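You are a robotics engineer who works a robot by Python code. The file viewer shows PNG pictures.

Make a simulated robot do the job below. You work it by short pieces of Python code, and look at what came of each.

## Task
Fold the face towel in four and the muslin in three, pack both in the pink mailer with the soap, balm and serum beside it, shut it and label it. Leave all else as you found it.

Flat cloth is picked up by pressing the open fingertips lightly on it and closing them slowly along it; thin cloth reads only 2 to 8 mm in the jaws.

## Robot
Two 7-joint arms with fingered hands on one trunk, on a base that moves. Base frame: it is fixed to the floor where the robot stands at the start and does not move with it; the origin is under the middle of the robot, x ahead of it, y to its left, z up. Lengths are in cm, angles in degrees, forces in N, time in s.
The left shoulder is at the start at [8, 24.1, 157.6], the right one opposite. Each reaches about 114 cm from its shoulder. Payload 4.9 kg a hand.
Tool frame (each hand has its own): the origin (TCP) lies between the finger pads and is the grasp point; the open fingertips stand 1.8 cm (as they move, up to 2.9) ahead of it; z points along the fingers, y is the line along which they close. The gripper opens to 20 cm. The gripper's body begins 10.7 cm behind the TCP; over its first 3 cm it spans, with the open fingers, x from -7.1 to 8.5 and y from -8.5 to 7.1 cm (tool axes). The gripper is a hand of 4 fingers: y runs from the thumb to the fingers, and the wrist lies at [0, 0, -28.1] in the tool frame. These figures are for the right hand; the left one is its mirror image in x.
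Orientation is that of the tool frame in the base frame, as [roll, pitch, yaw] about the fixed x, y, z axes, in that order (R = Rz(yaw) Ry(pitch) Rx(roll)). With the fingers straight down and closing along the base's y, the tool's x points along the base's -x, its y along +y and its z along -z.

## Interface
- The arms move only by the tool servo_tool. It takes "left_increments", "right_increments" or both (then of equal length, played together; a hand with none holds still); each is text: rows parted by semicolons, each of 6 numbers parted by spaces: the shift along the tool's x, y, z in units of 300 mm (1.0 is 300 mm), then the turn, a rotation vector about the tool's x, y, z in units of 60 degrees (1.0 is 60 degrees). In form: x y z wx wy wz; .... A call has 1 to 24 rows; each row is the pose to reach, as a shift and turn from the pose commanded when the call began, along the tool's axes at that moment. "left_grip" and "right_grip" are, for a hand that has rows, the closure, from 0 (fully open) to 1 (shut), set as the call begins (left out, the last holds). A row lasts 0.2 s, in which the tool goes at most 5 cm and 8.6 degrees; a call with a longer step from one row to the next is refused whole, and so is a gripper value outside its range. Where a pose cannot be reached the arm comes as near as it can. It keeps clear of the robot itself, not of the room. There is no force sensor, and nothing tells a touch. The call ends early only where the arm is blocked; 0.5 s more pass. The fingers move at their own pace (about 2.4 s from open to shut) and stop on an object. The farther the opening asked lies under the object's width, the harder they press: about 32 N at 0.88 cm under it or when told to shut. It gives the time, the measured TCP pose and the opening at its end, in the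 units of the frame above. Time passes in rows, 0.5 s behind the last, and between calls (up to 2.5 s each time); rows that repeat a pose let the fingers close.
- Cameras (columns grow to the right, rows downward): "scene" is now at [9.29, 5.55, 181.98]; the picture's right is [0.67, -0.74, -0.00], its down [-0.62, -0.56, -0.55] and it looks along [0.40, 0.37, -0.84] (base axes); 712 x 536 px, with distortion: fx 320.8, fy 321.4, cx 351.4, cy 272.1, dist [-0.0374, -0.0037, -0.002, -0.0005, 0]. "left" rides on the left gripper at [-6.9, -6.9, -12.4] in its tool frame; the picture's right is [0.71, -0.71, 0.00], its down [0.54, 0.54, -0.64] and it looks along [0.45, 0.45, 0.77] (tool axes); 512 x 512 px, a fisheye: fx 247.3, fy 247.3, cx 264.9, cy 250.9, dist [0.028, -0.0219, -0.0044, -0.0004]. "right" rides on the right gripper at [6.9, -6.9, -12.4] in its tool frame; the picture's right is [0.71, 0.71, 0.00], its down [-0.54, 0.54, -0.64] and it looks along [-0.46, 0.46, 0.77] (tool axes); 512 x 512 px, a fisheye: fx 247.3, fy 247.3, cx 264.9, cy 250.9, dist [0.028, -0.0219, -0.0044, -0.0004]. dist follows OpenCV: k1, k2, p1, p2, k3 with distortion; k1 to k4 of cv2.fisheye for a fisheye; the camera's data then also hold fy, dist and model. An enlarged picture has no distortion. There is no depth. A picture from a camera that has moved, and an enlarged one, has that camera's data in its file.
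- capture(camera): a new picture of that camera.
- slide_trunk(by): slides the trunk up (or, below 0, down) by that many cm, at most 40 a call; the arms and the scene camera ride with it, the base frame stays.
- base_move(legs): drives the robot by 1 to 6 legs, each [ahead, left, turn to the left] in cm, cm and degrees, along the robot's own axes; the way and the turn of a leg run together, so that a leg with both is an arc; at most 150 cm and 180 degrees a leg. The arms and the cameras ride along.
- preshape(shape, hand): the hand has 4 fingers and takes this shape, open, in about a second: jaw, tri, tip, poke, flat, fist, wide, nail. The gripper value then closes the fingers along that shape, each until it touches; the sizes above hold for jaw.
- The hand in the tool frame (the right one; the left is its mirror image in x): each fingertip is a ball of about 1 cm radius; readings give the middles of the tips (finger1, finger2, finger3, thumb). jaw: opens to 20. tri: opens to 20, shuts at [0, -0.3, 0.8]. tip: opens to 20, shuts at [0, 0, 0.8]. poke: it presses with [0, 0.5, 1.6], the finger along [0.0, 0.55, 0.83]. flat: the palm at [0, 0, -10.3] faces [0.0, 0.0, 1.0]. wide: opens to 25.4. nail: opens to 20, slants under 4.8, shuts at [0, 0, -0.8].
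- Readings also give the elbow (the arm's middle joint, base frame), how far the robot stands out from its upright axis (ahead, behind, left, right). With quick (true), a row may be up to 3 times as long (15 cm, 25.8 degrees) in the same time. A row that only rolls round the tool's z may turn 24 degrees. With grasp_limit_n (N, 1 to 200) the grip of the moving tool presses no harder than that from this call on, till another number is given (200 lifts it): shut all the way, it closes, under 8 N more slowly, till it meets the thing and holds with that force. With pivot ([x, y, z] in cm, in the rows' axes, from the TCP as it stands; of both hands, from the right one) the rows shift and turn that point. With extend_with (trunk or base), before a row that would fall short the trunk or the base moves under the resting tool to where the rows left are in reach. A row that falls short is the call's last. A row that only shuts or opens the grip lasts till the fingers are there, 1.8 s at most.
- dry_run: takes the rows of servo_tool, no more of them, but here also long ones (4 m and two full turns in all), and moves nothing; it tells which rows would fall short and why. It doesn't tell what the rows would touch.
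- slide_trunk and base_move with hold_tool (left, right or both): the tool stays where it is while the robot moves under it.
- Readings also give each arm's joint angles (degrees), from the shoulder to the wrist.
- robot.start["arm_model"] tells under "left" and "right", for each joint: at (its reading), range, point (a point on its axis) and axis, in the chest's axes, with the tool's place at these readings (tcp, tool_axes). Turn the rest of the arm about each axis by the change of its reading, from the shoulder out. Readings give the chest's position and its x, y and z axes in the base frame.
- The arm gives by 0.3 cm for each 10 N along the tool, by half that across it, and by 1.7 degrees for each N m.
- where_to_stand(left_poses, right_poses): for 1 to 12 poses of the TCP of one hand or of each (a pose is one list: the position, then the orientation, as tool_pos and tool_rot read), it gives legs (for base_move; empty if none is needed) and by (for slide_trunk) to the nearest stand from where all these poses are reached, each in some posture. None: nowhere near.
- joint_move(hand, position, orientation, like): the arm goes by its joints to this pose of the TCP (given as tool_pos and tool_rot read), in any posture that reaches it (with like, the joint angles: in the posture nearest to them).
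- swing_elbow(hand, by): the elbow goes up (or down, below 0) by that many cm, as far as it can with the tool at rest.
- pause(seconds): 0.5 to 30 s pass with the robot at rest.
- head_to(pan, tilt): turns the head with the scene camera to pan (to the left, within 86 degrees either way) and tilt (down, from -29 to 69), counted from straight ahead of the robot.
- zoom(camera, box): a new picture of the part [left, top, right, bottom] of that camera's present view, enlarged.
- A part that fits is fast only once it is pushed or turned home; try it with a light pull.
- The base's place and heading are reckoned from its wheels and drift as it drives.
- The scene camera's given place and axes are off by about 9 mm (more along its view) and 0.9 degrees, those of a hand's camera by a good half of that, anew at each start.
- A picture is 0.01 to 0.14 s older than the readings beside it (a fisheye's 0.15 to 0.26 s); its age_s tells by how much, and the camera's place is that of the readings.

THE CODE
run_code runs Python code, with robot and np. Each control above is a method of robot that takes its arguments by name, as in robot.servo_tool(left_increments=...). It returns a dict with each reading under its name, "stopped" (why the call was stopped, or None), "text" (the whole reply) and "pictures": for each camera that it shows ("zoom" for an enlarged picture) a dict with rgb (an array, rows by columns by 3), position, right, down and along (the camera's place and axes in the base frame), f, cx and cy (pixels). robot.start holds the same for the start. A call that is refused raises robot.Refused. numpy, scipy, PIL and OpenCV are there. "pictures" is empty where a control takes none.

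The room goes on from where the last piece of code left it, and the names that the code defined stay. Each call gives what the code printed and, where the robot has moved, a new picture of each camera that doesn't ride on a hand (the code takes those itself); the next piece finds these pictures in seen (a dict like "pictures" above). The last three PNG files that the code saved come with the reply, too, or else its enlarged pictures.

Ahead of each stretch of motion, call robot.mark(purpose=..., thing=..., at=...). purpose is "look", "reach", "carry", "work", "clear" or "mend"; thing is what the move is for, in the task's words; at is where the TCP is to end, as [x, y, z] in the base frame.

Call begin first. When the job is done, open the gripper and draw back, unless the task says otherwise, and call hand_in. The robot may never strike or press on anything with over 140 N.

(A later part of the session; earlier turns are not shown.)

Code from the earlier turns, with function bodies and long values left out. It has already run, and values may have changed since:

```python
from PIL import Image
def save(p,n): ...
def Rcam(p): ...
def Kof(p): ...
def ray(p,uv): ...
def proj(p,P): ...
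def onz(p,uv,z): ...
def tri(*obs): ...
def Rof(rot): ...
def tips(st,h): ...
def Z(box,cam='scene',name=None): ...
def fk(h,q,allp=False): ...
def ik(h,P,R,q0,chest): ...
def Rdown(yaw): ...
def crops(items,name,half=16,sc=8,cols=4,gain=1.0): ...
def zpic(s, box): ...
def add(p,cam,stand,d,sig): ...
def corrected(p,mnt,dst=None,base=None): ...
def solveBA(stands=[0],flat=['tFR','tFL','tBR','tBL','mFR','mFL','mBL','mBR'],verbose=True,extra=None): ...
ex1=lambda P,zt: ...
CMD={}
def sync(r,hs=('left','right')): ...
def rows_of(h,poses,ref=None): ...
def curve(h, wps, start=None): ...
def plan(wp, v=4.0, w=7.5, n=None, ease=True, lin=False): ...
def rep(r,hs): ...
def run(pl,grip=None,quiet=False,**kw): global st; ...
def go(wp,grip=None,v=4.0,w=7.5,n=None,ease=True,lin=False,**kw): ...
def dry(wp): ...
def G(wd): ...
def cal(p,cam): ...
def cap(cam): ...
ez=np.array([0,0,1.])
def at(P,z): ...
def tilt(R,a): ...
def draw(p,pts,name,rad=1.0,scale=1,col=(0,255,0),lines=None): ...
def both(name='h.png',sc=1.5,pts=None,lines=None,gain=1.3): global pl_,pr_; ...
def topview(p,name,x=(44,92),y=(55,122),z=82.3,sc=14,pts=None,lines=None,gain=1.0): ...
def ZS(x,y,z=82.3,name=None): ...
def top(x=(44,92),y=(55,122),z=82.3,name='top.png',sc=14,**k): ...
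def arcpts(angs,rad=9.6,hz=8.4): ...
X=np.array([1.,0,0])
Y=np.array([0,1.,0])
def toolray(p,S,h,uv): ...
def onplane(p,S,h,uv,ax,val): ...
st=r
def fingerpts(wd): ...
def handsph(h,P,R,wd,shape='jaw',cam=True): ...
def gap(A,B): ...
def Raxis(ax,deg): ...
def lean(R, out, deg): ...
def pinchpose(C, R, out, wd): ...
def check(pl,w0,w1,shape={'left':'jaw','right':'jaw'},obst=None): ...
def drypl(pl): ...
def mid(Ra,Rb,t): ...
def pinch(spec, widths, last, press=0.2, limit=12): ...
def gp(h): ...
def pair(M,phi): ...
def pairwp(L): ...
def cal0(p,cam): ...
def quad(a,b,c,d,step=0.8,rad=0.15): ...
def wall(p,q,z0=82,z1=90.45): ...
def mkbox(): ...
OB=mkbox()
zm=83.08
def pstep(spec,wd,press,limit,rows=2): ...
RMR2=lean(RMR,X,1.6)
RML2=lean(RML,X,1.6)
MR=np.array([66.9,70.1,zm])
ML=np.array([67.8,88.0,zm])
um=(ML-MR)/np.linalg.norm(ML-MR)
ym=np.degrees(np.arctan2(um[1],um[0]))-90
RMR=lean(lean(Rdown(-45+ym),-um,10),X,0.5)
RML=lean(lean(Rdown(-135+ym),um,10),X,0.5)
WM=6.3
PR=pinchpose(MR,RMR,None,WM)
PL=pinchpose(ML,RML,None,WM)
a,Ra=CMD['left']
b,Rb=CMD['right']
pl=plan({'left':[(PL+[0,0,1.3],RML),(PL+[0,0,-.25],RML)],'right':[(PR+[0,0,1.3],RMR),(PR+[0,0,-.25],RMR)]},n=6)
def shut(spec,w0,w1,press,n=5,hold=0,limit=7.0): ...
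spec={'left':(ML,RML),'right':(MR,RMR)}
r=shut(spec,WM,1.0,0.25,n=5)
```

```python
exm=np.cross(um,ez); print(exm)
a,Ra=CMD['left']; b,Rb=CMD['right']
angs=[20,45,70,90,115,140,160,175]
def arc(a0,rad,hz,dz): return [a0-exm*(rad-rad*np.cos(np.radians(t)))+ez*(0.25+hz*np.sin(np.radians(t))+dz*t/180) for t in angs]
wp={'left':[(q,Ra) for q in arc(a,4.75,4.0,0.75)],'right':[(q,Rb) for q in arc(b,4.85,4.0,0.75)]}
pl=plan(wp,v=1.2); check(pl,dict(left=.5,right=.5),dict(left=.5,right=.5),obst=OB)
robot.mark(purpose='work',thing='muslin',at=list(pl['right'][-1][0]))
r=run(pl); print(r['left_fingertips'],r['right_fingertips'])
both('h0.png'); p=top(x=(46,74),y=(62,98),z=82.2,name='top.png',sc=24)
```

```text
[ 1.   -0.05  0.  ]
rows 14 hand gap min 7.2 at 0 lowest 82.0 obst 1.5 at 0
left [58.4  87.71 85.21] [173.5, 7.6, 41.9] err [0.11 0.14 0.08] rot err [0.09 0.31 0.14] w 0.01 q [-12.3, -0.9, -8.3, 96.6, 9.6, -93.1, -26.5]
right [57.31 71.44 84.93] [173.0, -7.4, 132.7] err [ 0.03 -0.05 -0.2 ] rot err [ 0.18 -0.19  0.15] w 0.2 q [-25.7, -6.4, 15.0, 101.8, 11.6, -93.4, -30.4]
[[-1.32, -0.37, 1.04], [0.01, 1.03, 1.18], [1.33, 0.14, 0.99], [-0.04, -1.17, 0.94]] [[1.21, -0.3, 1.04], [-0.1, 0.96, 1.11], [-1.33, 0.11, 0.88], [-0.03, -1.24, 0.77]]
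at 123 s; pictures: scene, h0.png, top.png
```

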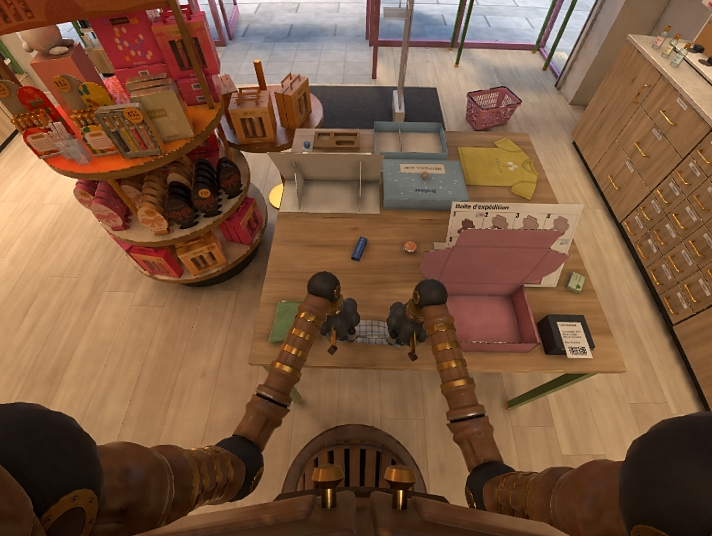

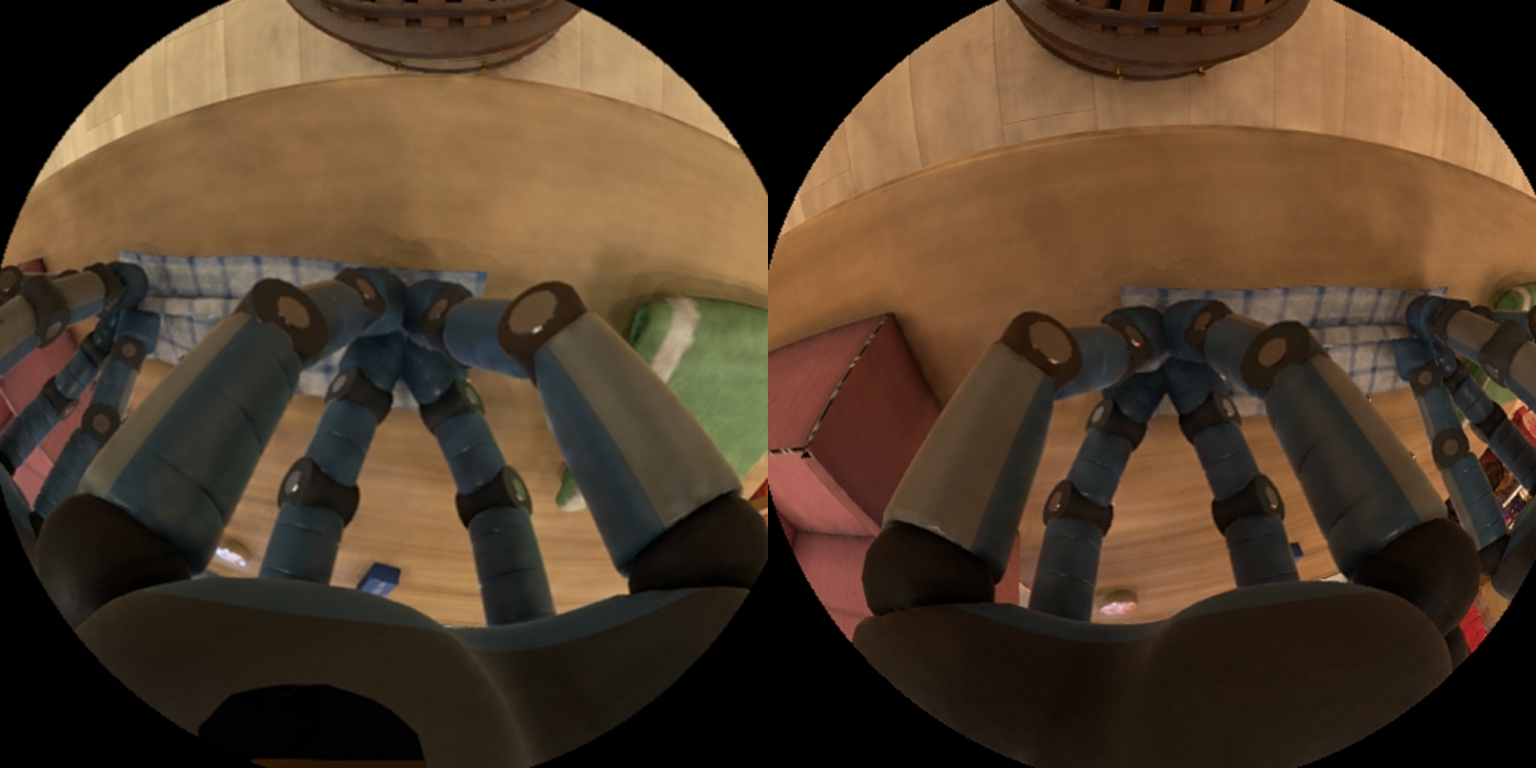

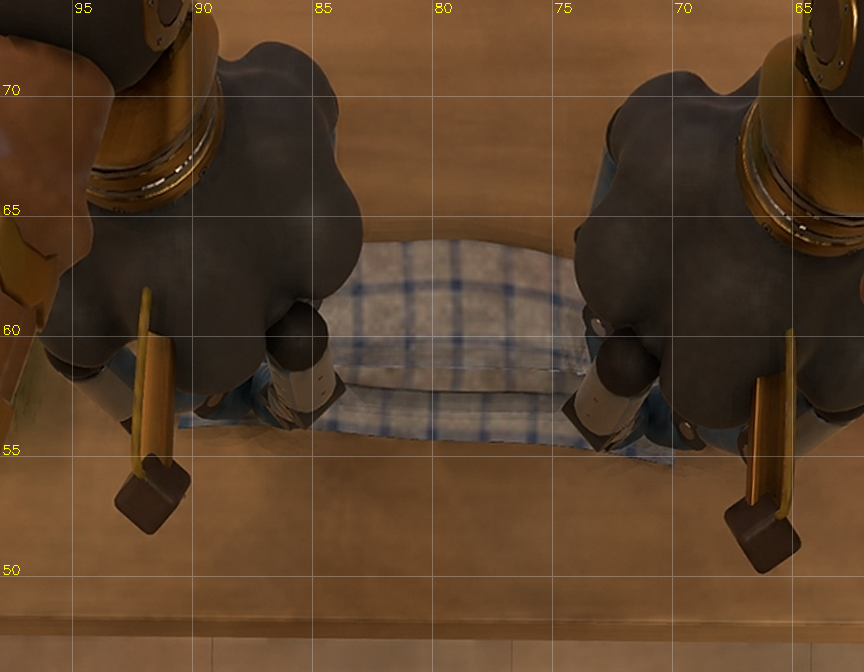

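```python
a,Ra=CMD['left']; b,Rb=CMD['right']
D=[(0.5,0),(1.1,0),(1.7,0),(2.2,0),(2.7,0.1),(3.0,1.0),(3.0,3),(3.0,5.5),(3.0,7)]
pl={'left':[(a-exm*d+ez*z+Y*max(0,z-1)*.45,Ra) for d,z in D],'right':[(b-exm*d+ez*z-Y*max(0,z-1)*.25,Rb) for d,z in D]}
check(pl,dict(left=.5,right=.5),dict(left=4.5,right=4.5),obst=OB)
robot.mark(purpose='clear',thing='muslin',at=list(pl['right'][-1][0]))
r=run(pl,grip=G(4.5),grasp_limit_n=12)
both('h0.png'); p=top(x=(46,74),y=(62,98),z=82.2,name='top.png',sc=24)
```

```text
rows 9 hand gap min 5.4 at 4 lowest 82.8 obst 4.9 at 6
left [55.2  90.36 92.04] [173.2, 7.6, 42.0] err [-0.1  -0.06 -0.09] rot err [-0.14  0.11  0.28] w 4.44 q [-11.1, -5.1, -6.8, 110.4, 9.6, -103.1, -27.6]
right [54.22 70.   91.92] [172.9, -7.5, 132.5] err [-0.07 -0.14 -0.21] rot err [ 0.32 -0.19 -0.06] w 4.54 q [-24.8, -9.9, 14.9, 114.6, 12.8, -102.7, -28.9]
at 125 s; pictures: scene, h0.png, top.png
```

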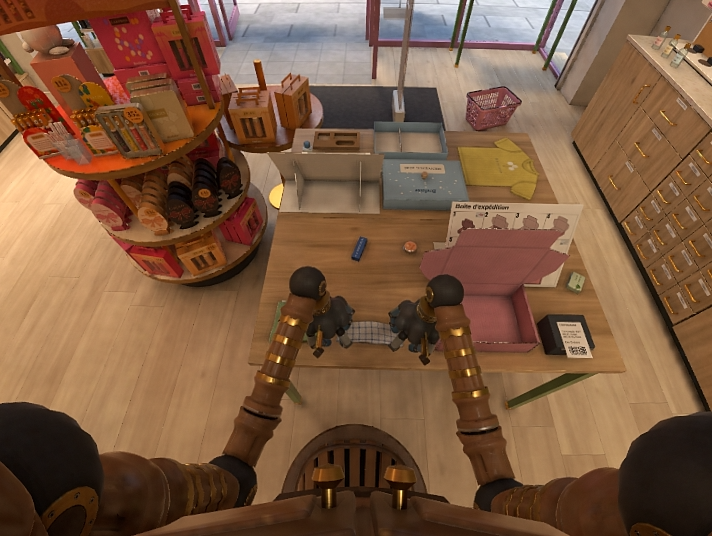

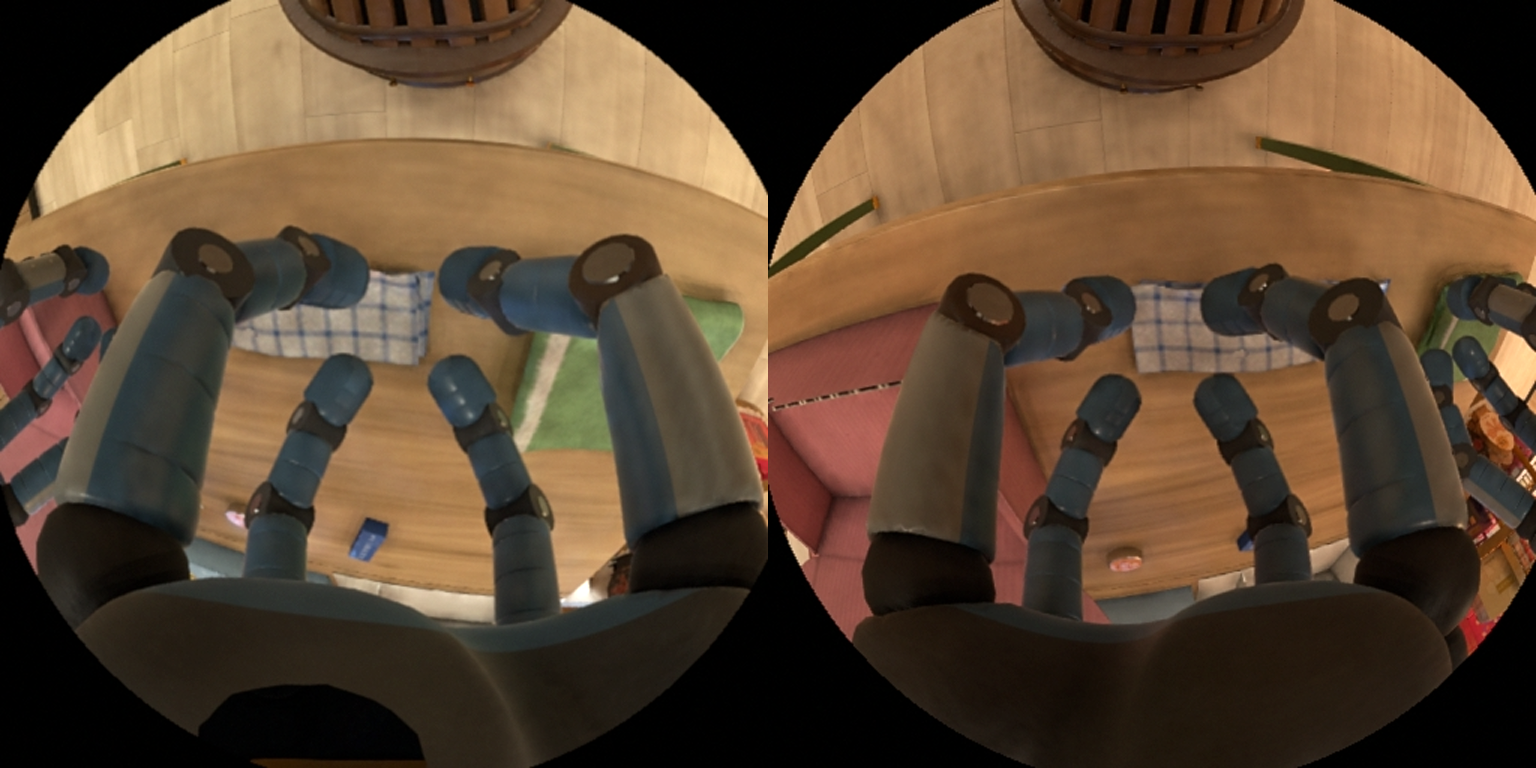

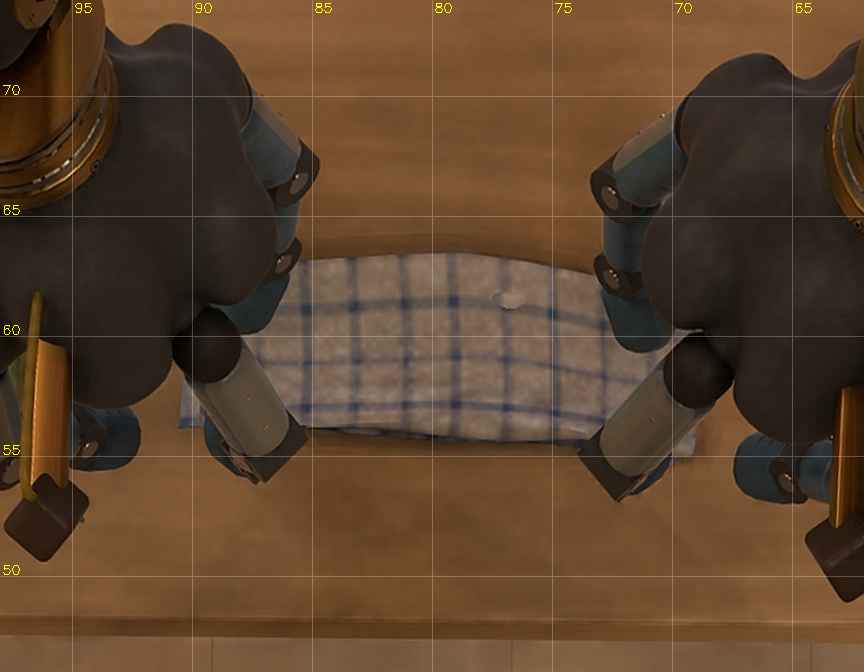

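```python
p=top(x=(50,76),y=(92,118),z=83.0,name='top.png',sc=28,gain=1.3)
def edgepose(h,F,wd,th,yawl=0,dzn=1.15,back=None):
    # far outer tip centre at F; near outer tip lower by dzn
    span=(wd/2+1)*np.sqrt(2); pit=np.degrees(np.arcsin(min(dzn/span,0.36)))
    out=Raxis(ez,yawl)@(Y if h=='left' else -Y); xx=Raxis(ez,yawl)@X
    R=lean(lean(Rdown((-135 if h=='left' else -45)+yawl),out,th),-xx,pit)
    rt=wd/2+1; T=np.array([[rt,0,.8],[0,rt,.8],[-rt,0,.8],[0,-rt,.8]])@R.T
    o=np.argsort(-(T@out))[:2]; k=o[np.argmax(T[o]@xx)]
    return np.array(F)-T[k],R
FR_=np.array([60.7,98.6,84.12]); FL_=np.array([60.5,108.3,84.12])
for thR,thL in [(26,39),(30,36),(30,40),(34,38)]:
    A=handsph('right',*edgepose('right',FR_,2.2,thR),2.2); print(thR,thL,[round(gap(A,handsph('left',*edgepose('left',FL_,w,thL),w)),2) for w in (7.3,6.6,2.2)])
```

```text
26 39 [np.float64(-0.28), np.float64(0.08), np.float64(2.43)]
30 36 [np.float64(-0.26), np.float64(0.1), np.float64(2.44)]
30 40 [np.float64(0.04), np.float64(0.4), np.float64(2.58)]
34 38 [np.float64(0.12), np.float64(0.45), np.float64(2.61)]
at 125 s; pictures: top.png
```

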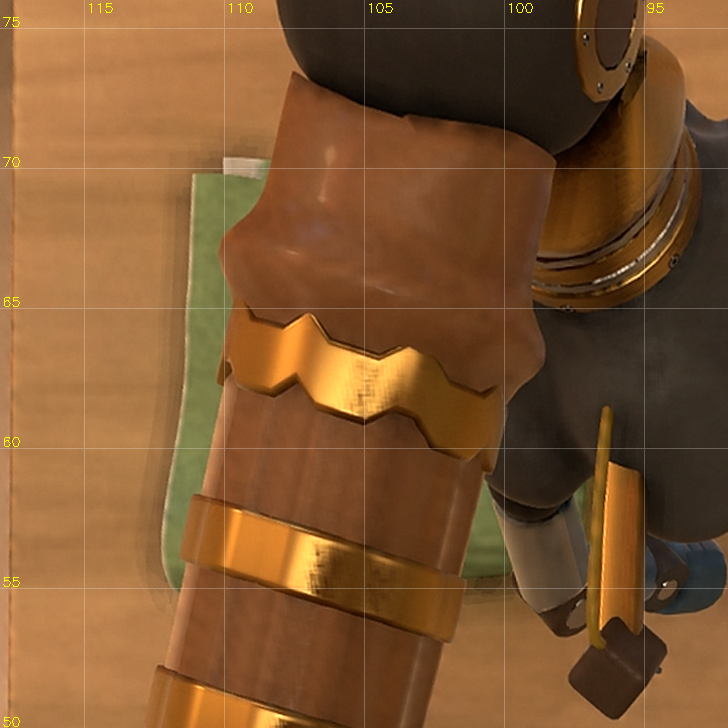

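```python
WT=6.9; thR=32; thL=38
FR_=np.array([60.35,98.6,84.12]); FL_=np.array([60.05,108.3,84.12])
PR,RR=edgepose('right',FR_,WT,thR); PL,RL=edgepose('left',FL_,WT,thL)
wp={'right':[(np.array([56,86,91.5]),mid(CMD['right'][1],RR,.6)),(PR+[0,-1.2,3.5],RR),(PR+[0,0,.8],RR),(PR+[0,0,-.08],RR)],
    'left':[(np.array([55.5,106,92.5]),mid(CMD['left'][1],RL,.6)),(PL+[0,7.5,4],RL),(PL+[0,7.5,3.5],RL),(PL+[0,7.5,3.3],RL)]}
pl=plan(wp,v=3.0); check(pl,dict(left=4.5,right=4.5),dict(left=WT,right=WT),obst=OB); drypl(pl)
robot.mark(purpose='reach',thing='face towel',at=list(PR))
r=run(pl,grip=G(WT),grasp_limit_n=12); print(tips(r,'right'))
both('h0.png')
b=robot.zoom(camera='left',box=[130,130,330,330])['pictures']['zoom']; Image.fromarray(np.clip(b['rgb']*1.7,0,255).astype(np.uint8)).save('z0.png')
```

```text
rows 14 hand gap min 5.2 at 12 lowest 81.7 obst 6.5 at 0
every row is in reach
right [ 56.71 100.8   85.92] [149.3, -13.8, 141.9] err [-0.12 -0.04  0.15] rot err [-0.12  0.05  0.07] w 6.78 q [-33.2, -1.9, -2.5, 93.0, 21.8, -65.0, -16.9]
left [ 56.42 113.8   89.28] [144.3, 17.5, 35.7] err [-0.07 -0.01 -0.09] rot err [-0.05  0.11 -0.03] w 6.81 q [9.9, -4.4, 20.7, 97.6, 39.9, -103.7, -73.3]
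[[ 53.44 103.91  86.33]
 [ 59.63 103.9   87.34]
 [ 60.14  98.65  84.17]
 [ 54.2   98.63  83.11]]
at 129 s; pictures: scene, h0.png, z0.png
```

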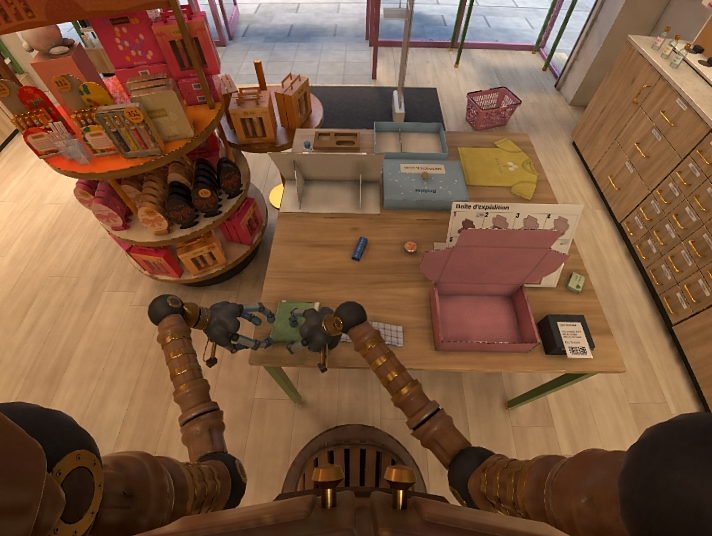

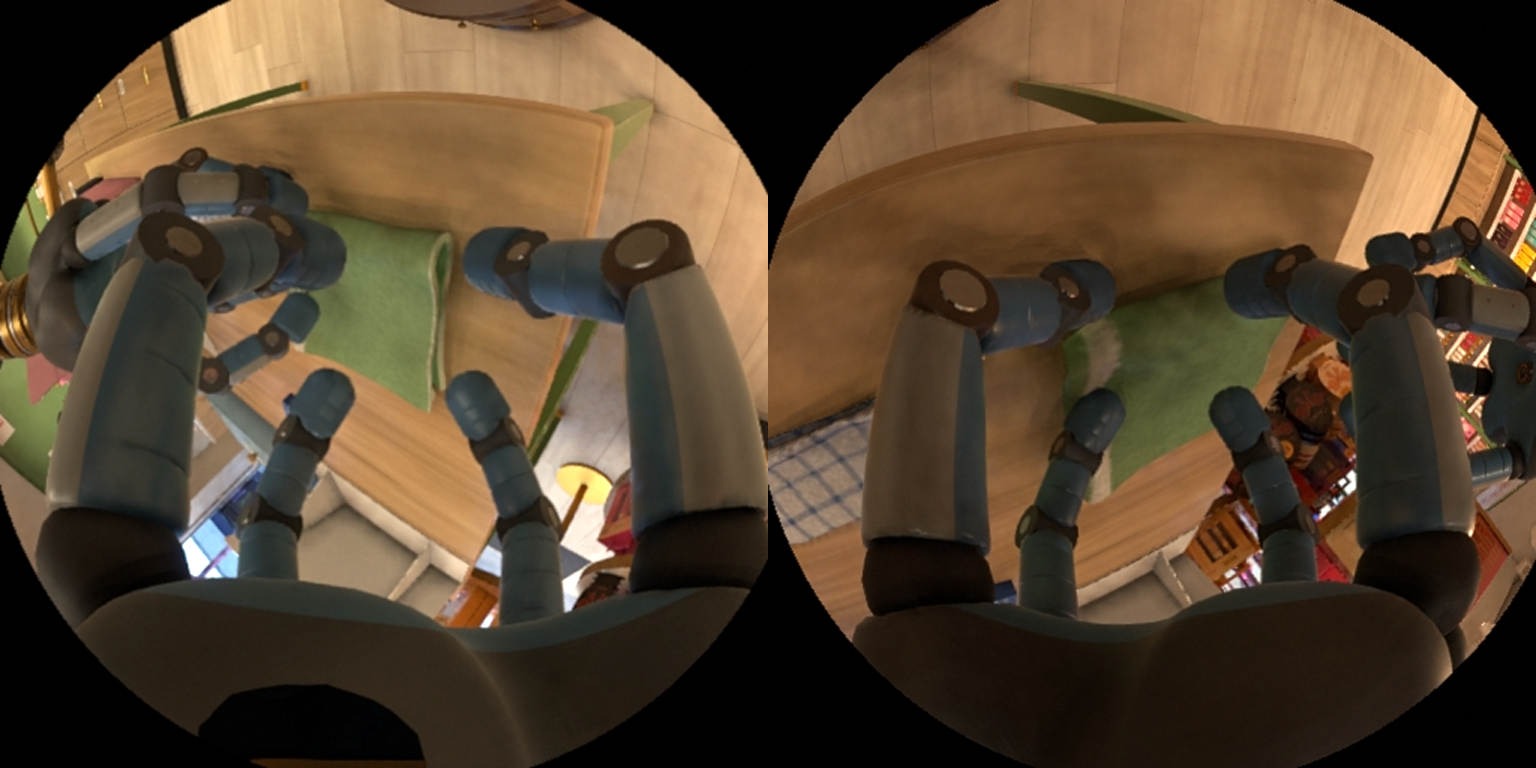

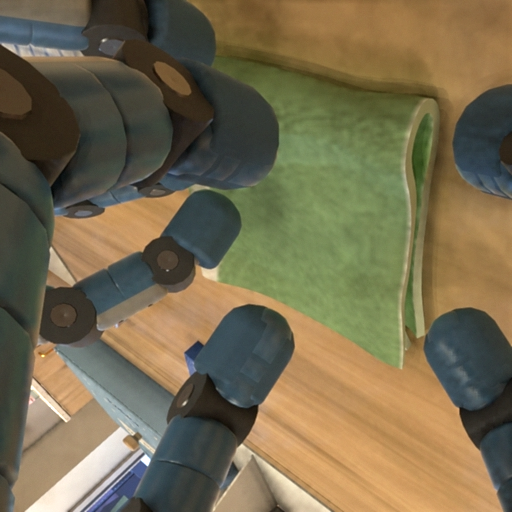

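```python
def edgeshut(h,F,th,w0,w1,press,rate=0.6,hold=3,yawl=0):
    ws=list(np.arange(w0-rate,w1,-rate))+[w1]*hold
    ps=[]
    for w in ws:
        P,R=edgepose(h,F,w,th,yawl); ps.append((P-[0,0,press],R))
    r=run({h:ps},grip=1.0,grasp_limit_n=7.0); print(r[h+'_fingertips']); print(tips(r,h)); return r
robot.mark(purpose='work',thing='face towel',at=list(edgepose('right',FR_,2.2,thR)[0]))
r=edgeshut('right',FR_,thR,6.8,2.3,0.15)
both('h0.png')
b=robot.zoom(camera='left',box=[130,130,330,330])['pictures']['zoom']; a=robot.zoom(camera='right',box=[190,150,350,310])['pictures']['zoom']
Image.fromarray(np.clip(np.hstack([b['rgb'],a['rgb']])*1.7,0,255).astype(np.uint8)).save('z0.png')
p=top(x=(48,76),y=(90,118),z=83.0,name='top.png',sc=26,gain=1.3)
```

```text
right [58.34 99.63 84.8 ] [141.9, -5.3, 143.3] err [-0.06  0.16 -0.01] rot err [ 0.49 -0.56  0.27] w 0.81 q [-33.3, -5.5, -2.8, 93.3, 17.9, -53.2, -21.6]
[[1.6, 0.03, 1.02], [-0.14, 1.49, 0.95], [-2.27, 0.45, 0.95], [0.04, -1.54, 0.95]]
[[ 57.39 101.15  84.17]
 [ 59.52 100.95  84.96]
 [ 60.68  99.06  84.12]
 [ 57.81  99.25  83.11]]
at 132 s; pictures: scene, h0.png, z0.png, top.png
```

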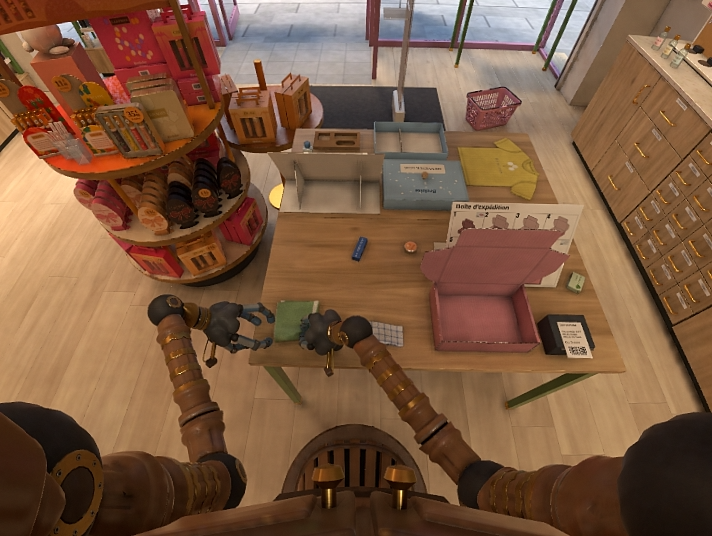

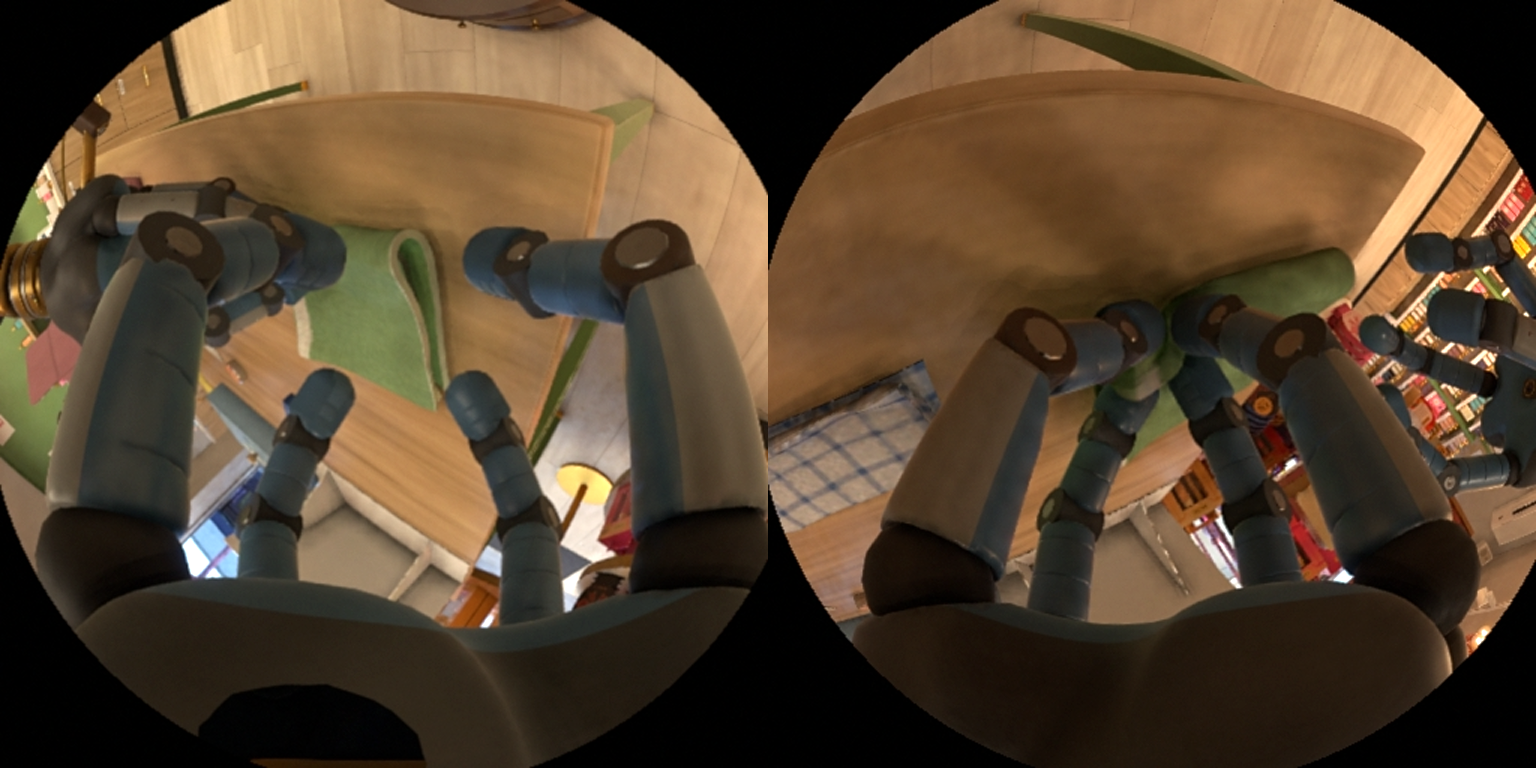

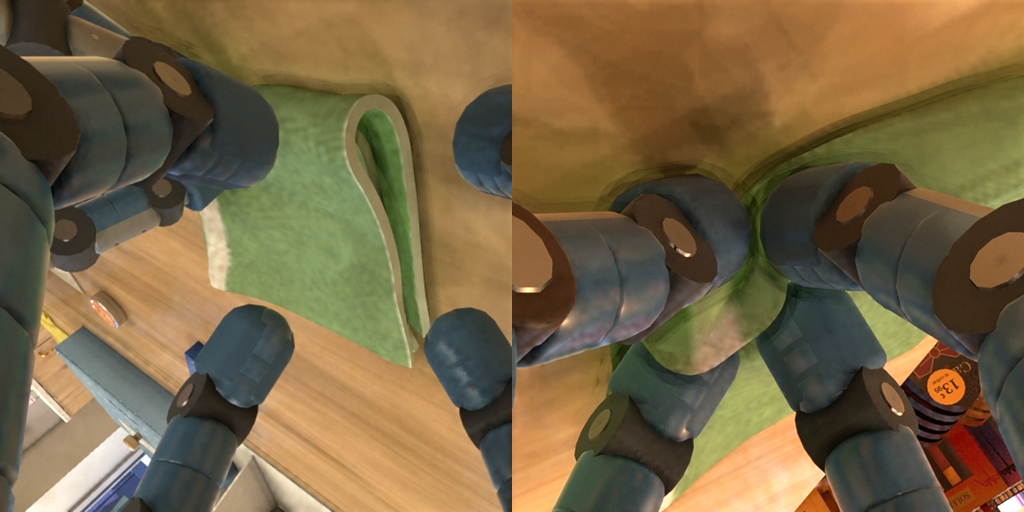

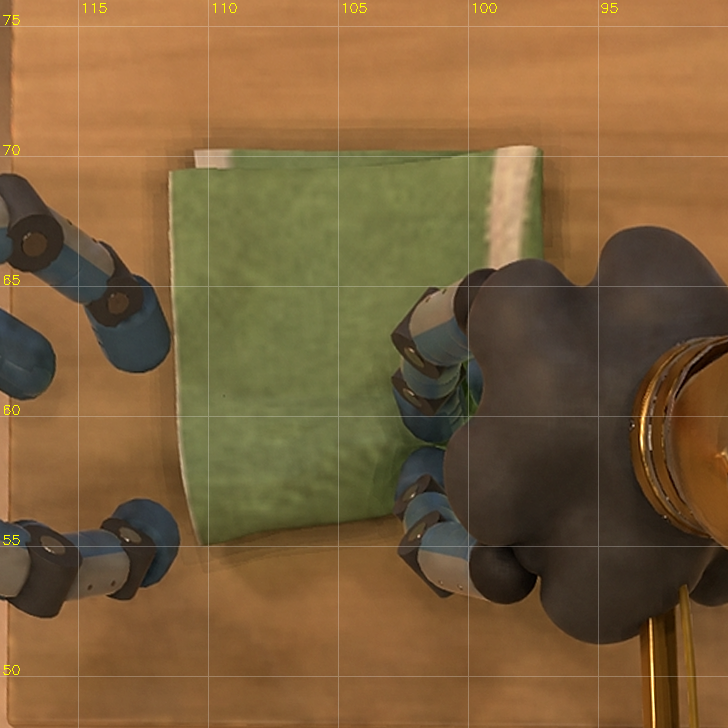

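```python
cl=cal(pl_,'left'); cb_=cal(b,'left')
print('nose outer top',tri((p,proj(p,[55.1,110.3,83.0])[0]),(cb_,(372,95))))
for n,uv,z in [('bottom edge',(410,150),82.3),('bottom edge',(418,250),82.3),('bottom end',(430,335),82.3),('inner edge low',(372,190),82.8),('inner edge low',(390,235),82.7)]: print(n,onz(cb_,uv,z))
Pm=np.array(st['right_tool_pos']); Rm=CMD['right'][1]; Gr=np.array([59.2,99.6,83.9])
for extra in (0,8,14):
    Q=lean(np.eye(3),-Y,extra); A=handsph('right',Gr+Q@(Pm-Gr),Q@Rm,1.2)
    for thL in (38,45):
        print(extra,thL,[[round(gap(A,handsph('left',*edgepose('left',np.array([59.6,yy,84.12]),w,thL),w)),2) for w in (6.6,6.0)] for yy in (107.4,108.0)])
```

```text
nose outer top (array([ 54.79, 110.06,  83.98]), [0.04, 0.04])
bottom edge [ 57.66 110.37  82.3 ]
bottom edge [ 62.55 110.69  82.3 ]
bottom end [ 68.04 111.39  82.3 ]
inner edge low [ 59.75 108.75  82.8 ]
inner edge low [ 61.93 109.48  82.7 ]
0 38 [[np.float64(-0.36), np.float64(-0.05)], [np.float64(0.22), np.float64(0.53)]]
0 45 [[np.float64(0.2), np.float64(0.45)], [np.float64(0.79), np.float64(1.04)]]
8 38 [[np.float64(0.09), np.float64(0.36)], [np.float64(0.66), np.float64(0.92)]]
8 45 [[np.float64(0.71), np.float64(0.92)], [np.float64(1.29), np.float64(1.49)]]
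14 38 [[np.float64(0.39), np.float64(0.6)], [np.float64(0.94), np.float64(1.17)]]
14 45 [[np.float64(1.04), np.float64(1.22)], [np.float64(1.6), np.float64(1.77)]]
at 132 s; pictures: none, as the robot has not moved
```

```python
thL=45; FL_=np.array([59.8,107.65,84.12]); PL,RL=edgepose('left',FL_,6.4,thL)
pl=plan({'left':[(PL+[0,2.2,3.2],RL),(PL+[0,.3,1.2],RL),(PL+[0,0,-.08],RL)]},v=1.5); check(pl,dict(left=6.8,right=1.2),dict(left=6.4,right=1.2))
robot.mark(purpose='reach',thing='face towel',at=list(PL))
r=run(pl,grip=G(6.4),grasp_limit_n=7); print(tips(r,'left'))
both('h1.png')
robot.mark(purpose='work',thing='face towel',at=list(edgepose('left',FL_,2.2,thL)[0]))
r=edgeshut('left',FL_,thL,6.35,2.2,0.15)
both('h0.png')
p=top(x=(48,76),y=(90,118),z=83.0,name='top.png',sc=26,gain=1.3)
```

```text
rows 8 hand gap min 0.7 at 7 lowest 81.7 
left [ 56.49 106.25  86.19] [137.7, 20.7, 32.2] err [0.12 0.13 0.11] rot err [-0.13 -0.09 -0.05] w 6.34 q [7.5, -6.6, 16.4, 92.3, 46.9, -96.5, -72.7]
[[ 53.41 103.61  87.16]
 [ 58.99 103.66  88.22]
 [ 59.84 107.7   84.2 ]
 [ 54.23 107.65  83.13]]
left [ 57.75 107.14  84.9 ] [132.2, 12.1, 30.9] err [-0.08 -0.03 -0.04] rot err [-0.15 -0.24  0.18] w 0.42 q [8.5, -8.0, 17.2, 90.4, 50.9, -89.6, -83.1]
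[[-1.36, -0.2, 1.09], [0.01, 1.03, 1.13], [1.96, 0.38, 1.02], [0.04, -1.82, 0.98]]
[[ 56.8  105.78  84.32]
 [ 58.54 105.83  84.9 ]
 [ 59.84 107.21  84.09]
 [ 57.17 107.37  82.93]]
at 137 s; pictures: scene, h1.png, h0.png, top.png
```

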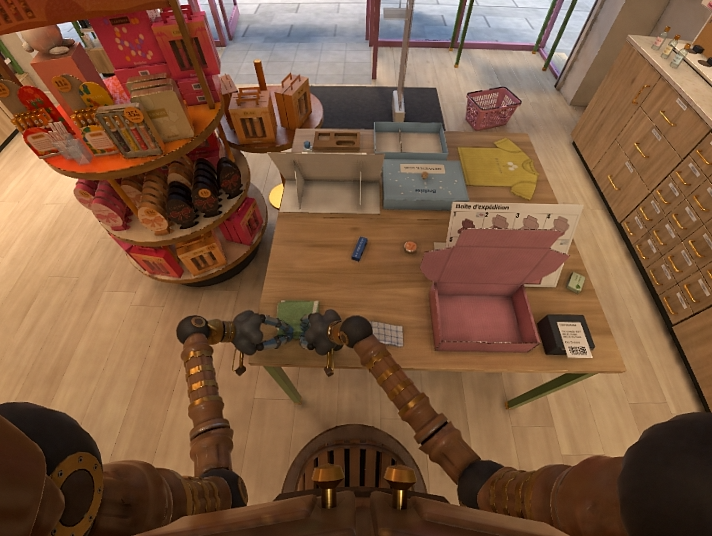

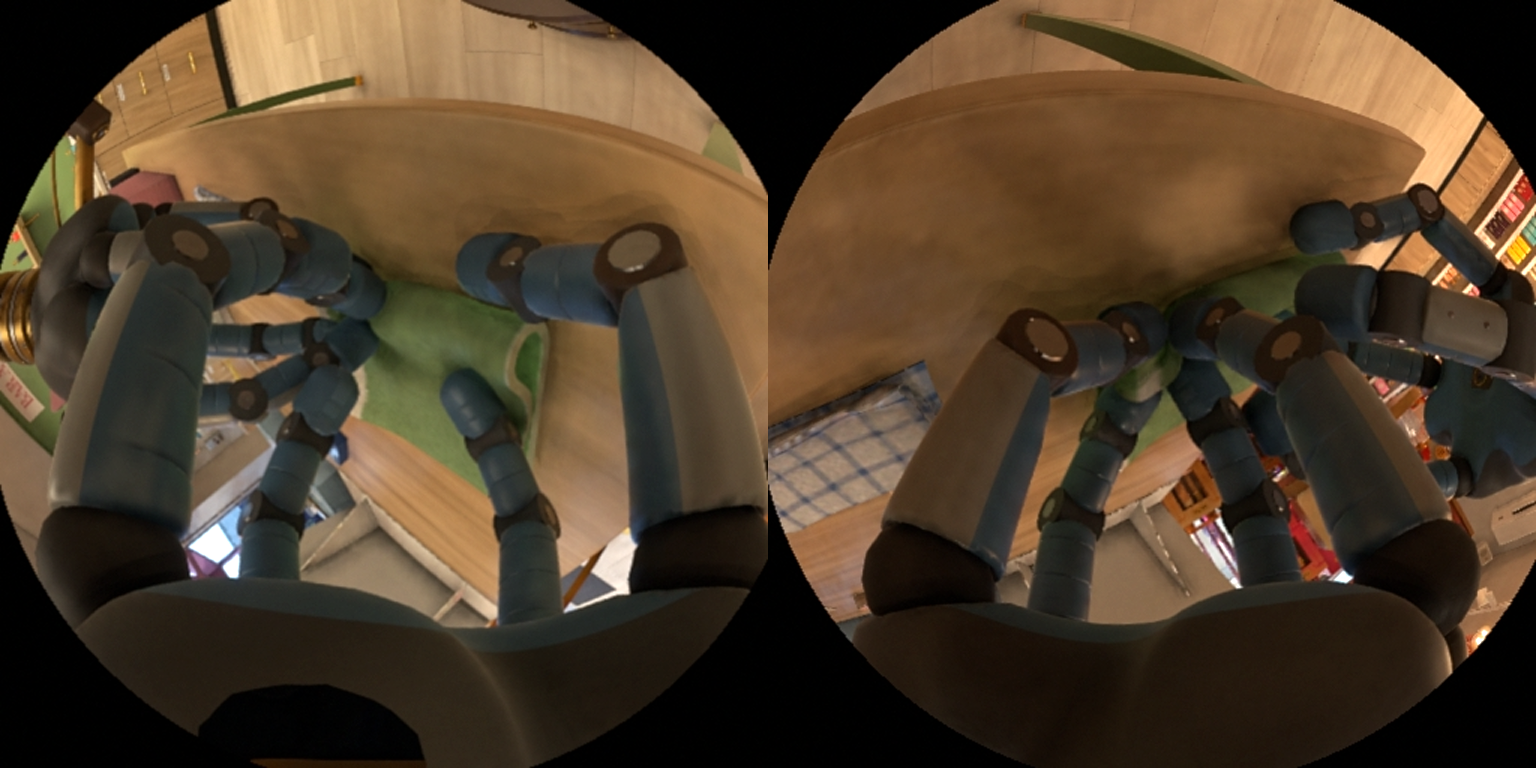

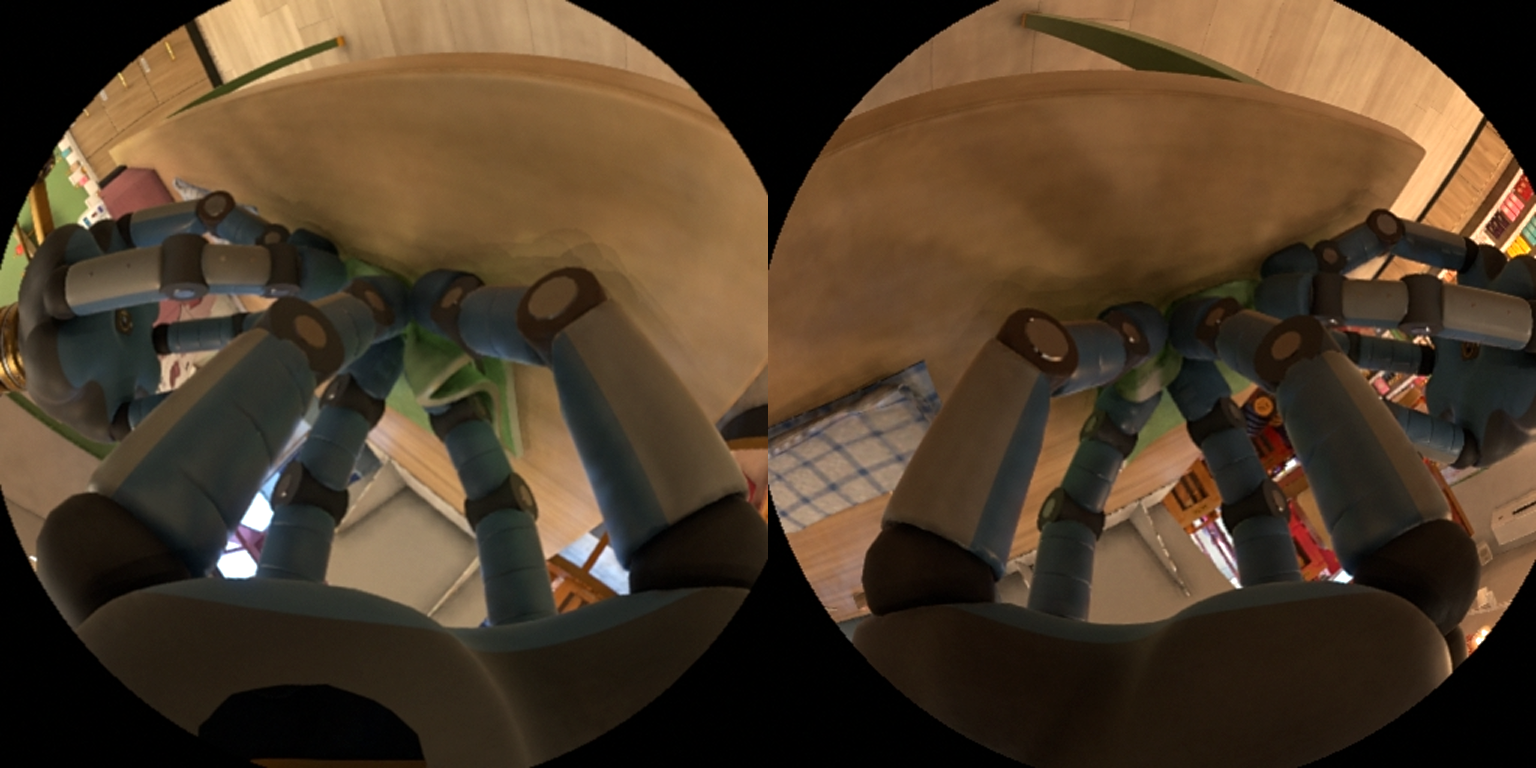

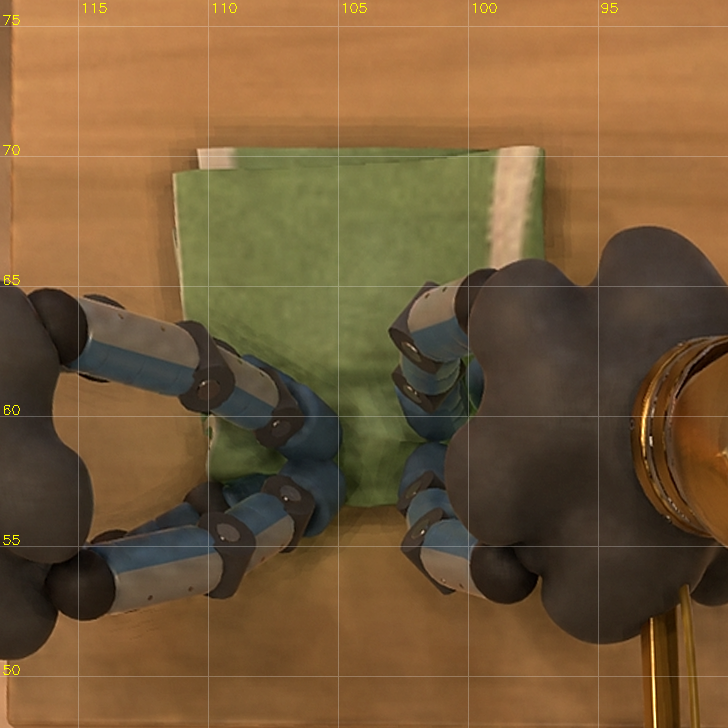

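```python
def ctr(h):
    T=np.array(st[h+'_fingertips']); return T.mean(0)
GP={h:ctr(h) for h in ('left','right')}
G0={h:CMD[h][0]+CMD[h][1]@GP[h] for h in GP}; M0=(G0['left']+G0['right'])/2; Rh0={h:CMD[h][1] for h in GP}; print(G0,M0)
def pair2(M,k=1.0,pitch=0,spread=1.0,dl=(-20,-8),yaw=0):
    out={}
    for h,s,d in (('left',1,dl[0]),('right',-1,dl[1])):
        Rr=Raxis([0,1,0],-21)  # the grasp's pitch
        ax=Rr@Y
        Q=Raxis(ez,yaw)@lean(np.eye(3),-X,pitch)@Rr@lean(np.eye(3),s*Y,d*k)@Rr.T
        g=np.array(M)+Raxis(ez,yaw)@(G0[h]-M0+s*Y*spread/2*k); R=Q@Rh0[h]; out[h]=(g-R@GP[h],R)
    return out
def wp2(L):
    W=[pair2(**a) if isinstance(a,dict) else pair2(*a) for a in L]; return {h:[w[h] for w in W] for h in GP}
print([np.degrees(np.arccos(-pair2(M0)[h][1][2,2])) for h in GP],[pair2(M0)[h][1][:,2] for h in GP])
for dl in [(-20,-8),(-22,-10),(-18,-6)]:
  for M,pt in [([71,43.3,94.5],5),([70,43.3,94.5],0),([66,43.3,89.5],-8),([62,43.3,85],-20),([62,43.3,85],-14),([61,43.3,85],-25)]:
    w=pair2(M,1,pt,1.0,dl); S={h:handsph(h,*w[h],1.2) for h in w}; print(dl,M,pt,'gap %.1f'%gap(S['left'],S['right']),'box %.1f %.1f'%(gap(S['left'],OB),gap(S['right'],OB)))
```

```text
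{'left': array([ 58.16, 106.58,  84.1 ]), 'right': array([58.86, 99.82, 84.12])} [ 58.51 103.2   84.11]
[np.float64(32.25651703080675), np.float64(31.533393781472615)] [array([ 0.33, -0.42, -0.85]), array([ 0.33,  0.41, -0.85])]
(-20, -8) [71, 43.3, 94.5] 5 gap 2.3 box -0.0 -0.8
(-20, -8) [70, 43.3, 94.5] 0 gap 2.3 box 0.4 -0.3
(-20, -8) [66, 43.3, 89.5] -8 gap 2.3 box 3.7 2.3
(-20, -8) [62, 43.3, 85] -20 gap 2.2 box 2.2 1.1
(-20, -8) [62, 43.3, 85] -14 gap 2.2 box 1.7 1.0
(-20, -8) [61, 43.3, 85] -25 gap 2.2 box 1.5 1.2
(-22, -10) [71, 43.3, 94.5] 5 gap 1.7 box 0.0 -0.7
(-22, -10) [70, 43.3, 94.5] 0 gap 1.7 box 0.6 -0.3
(-22, -10) [66, 43.3, 89.5] -8 gap 1.7 box 3.7 2.5
(-22, -10) [62, 43.3, 85] -20 gap 1.7 box 2.2 1.5
(-22, -10) [62, 43.3, 85] -14 gap 1.7 box 1.7 1.3
(-22, -10) [61, 43.3, 85] -25 gap 1.7 box 1.5 1.5
(-18, -6) [71, 43.3, 94.5] 5 gap 2.8 box -0.2 -0.9
(-18, -6) [70, 43.3, 94.5] 0 gap 2.8 box 0.3 -0.4
(-18, -6) [66, 43.3, 89.5] -8 gap 2.8 box 3.4 2.1
(-18, -6) [62, 43.3, 85] -20 gap 2.8 box 2.2 0.8
(-18, -6) [62, 43.3, 85] -14 gap 2.8 box 1.8 0.7
(-18, -6) [61, 43.3, 85] -25 gap 2.8 box 1.5 0.9
at 137 s; pictures: none, as the robot has not moved
```

```python
DL=(-21,-10)
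L=[([59.8,103.2,88.5],.25,0,1.0,DL),([62,102.5,95],.65,0,1.0,DL),([63,99,101],1,0,1.0,DL)]
pl=plan(wp2(L),v=2.0,w=5); check(pl,dict(left=1.2,right=1.2),dict(left=1.2,right=1.2),obst=OB); drypl(pl)
robot.mark(purpose='carry',thing='face towel',at=list(pair2([61,43.5,85],1,-20,1.0,DL)['right'][0]))
r=run(pl); print(r['left_fingertips'],r['right_fingertips'])
both('h0.png'); p=ZS((50,76),(84,116),z=93,name='z0.png')
```

```text
rows 12 hand gap min 1.9 at 11 lowest 82.5 obst 23.1 at 11
every row is in reach
left [ 62.32 102.79 101.96] [148.0, 0.9, 40.1] err [ 0.05 -0.32 -0.01] rot err [-0.44 -0.23 -0.1 ] w 0.42 q [0.9, -8.7, 7.5, 122.7, 28.6, -95.6, -50.4]
right [ 62.8   95.17 101.71] [149.3, 0.3, 139.1] err [-0.07  0.26 -0.03] rot err [ 0.53 -0.29  0.06] w 0.8 q [-31.2, 0.3, -2.3, 113.7, 7.6, -84.2, -14.5]
[[-0.95, -0.21, 0.85], [0.11, 0.76, 1.13], [1.7, 0.45, 0.9], [-0.08, -1.65, 1.03]] [[1.36, 0.0, 0.89], [-0.12, 1.45, 1.02], [-2.09, 0.37, 0.78], [-0.06, -1.44, 0.98]]
at 141 s; pictures: scene, h0.png, z0.png
```

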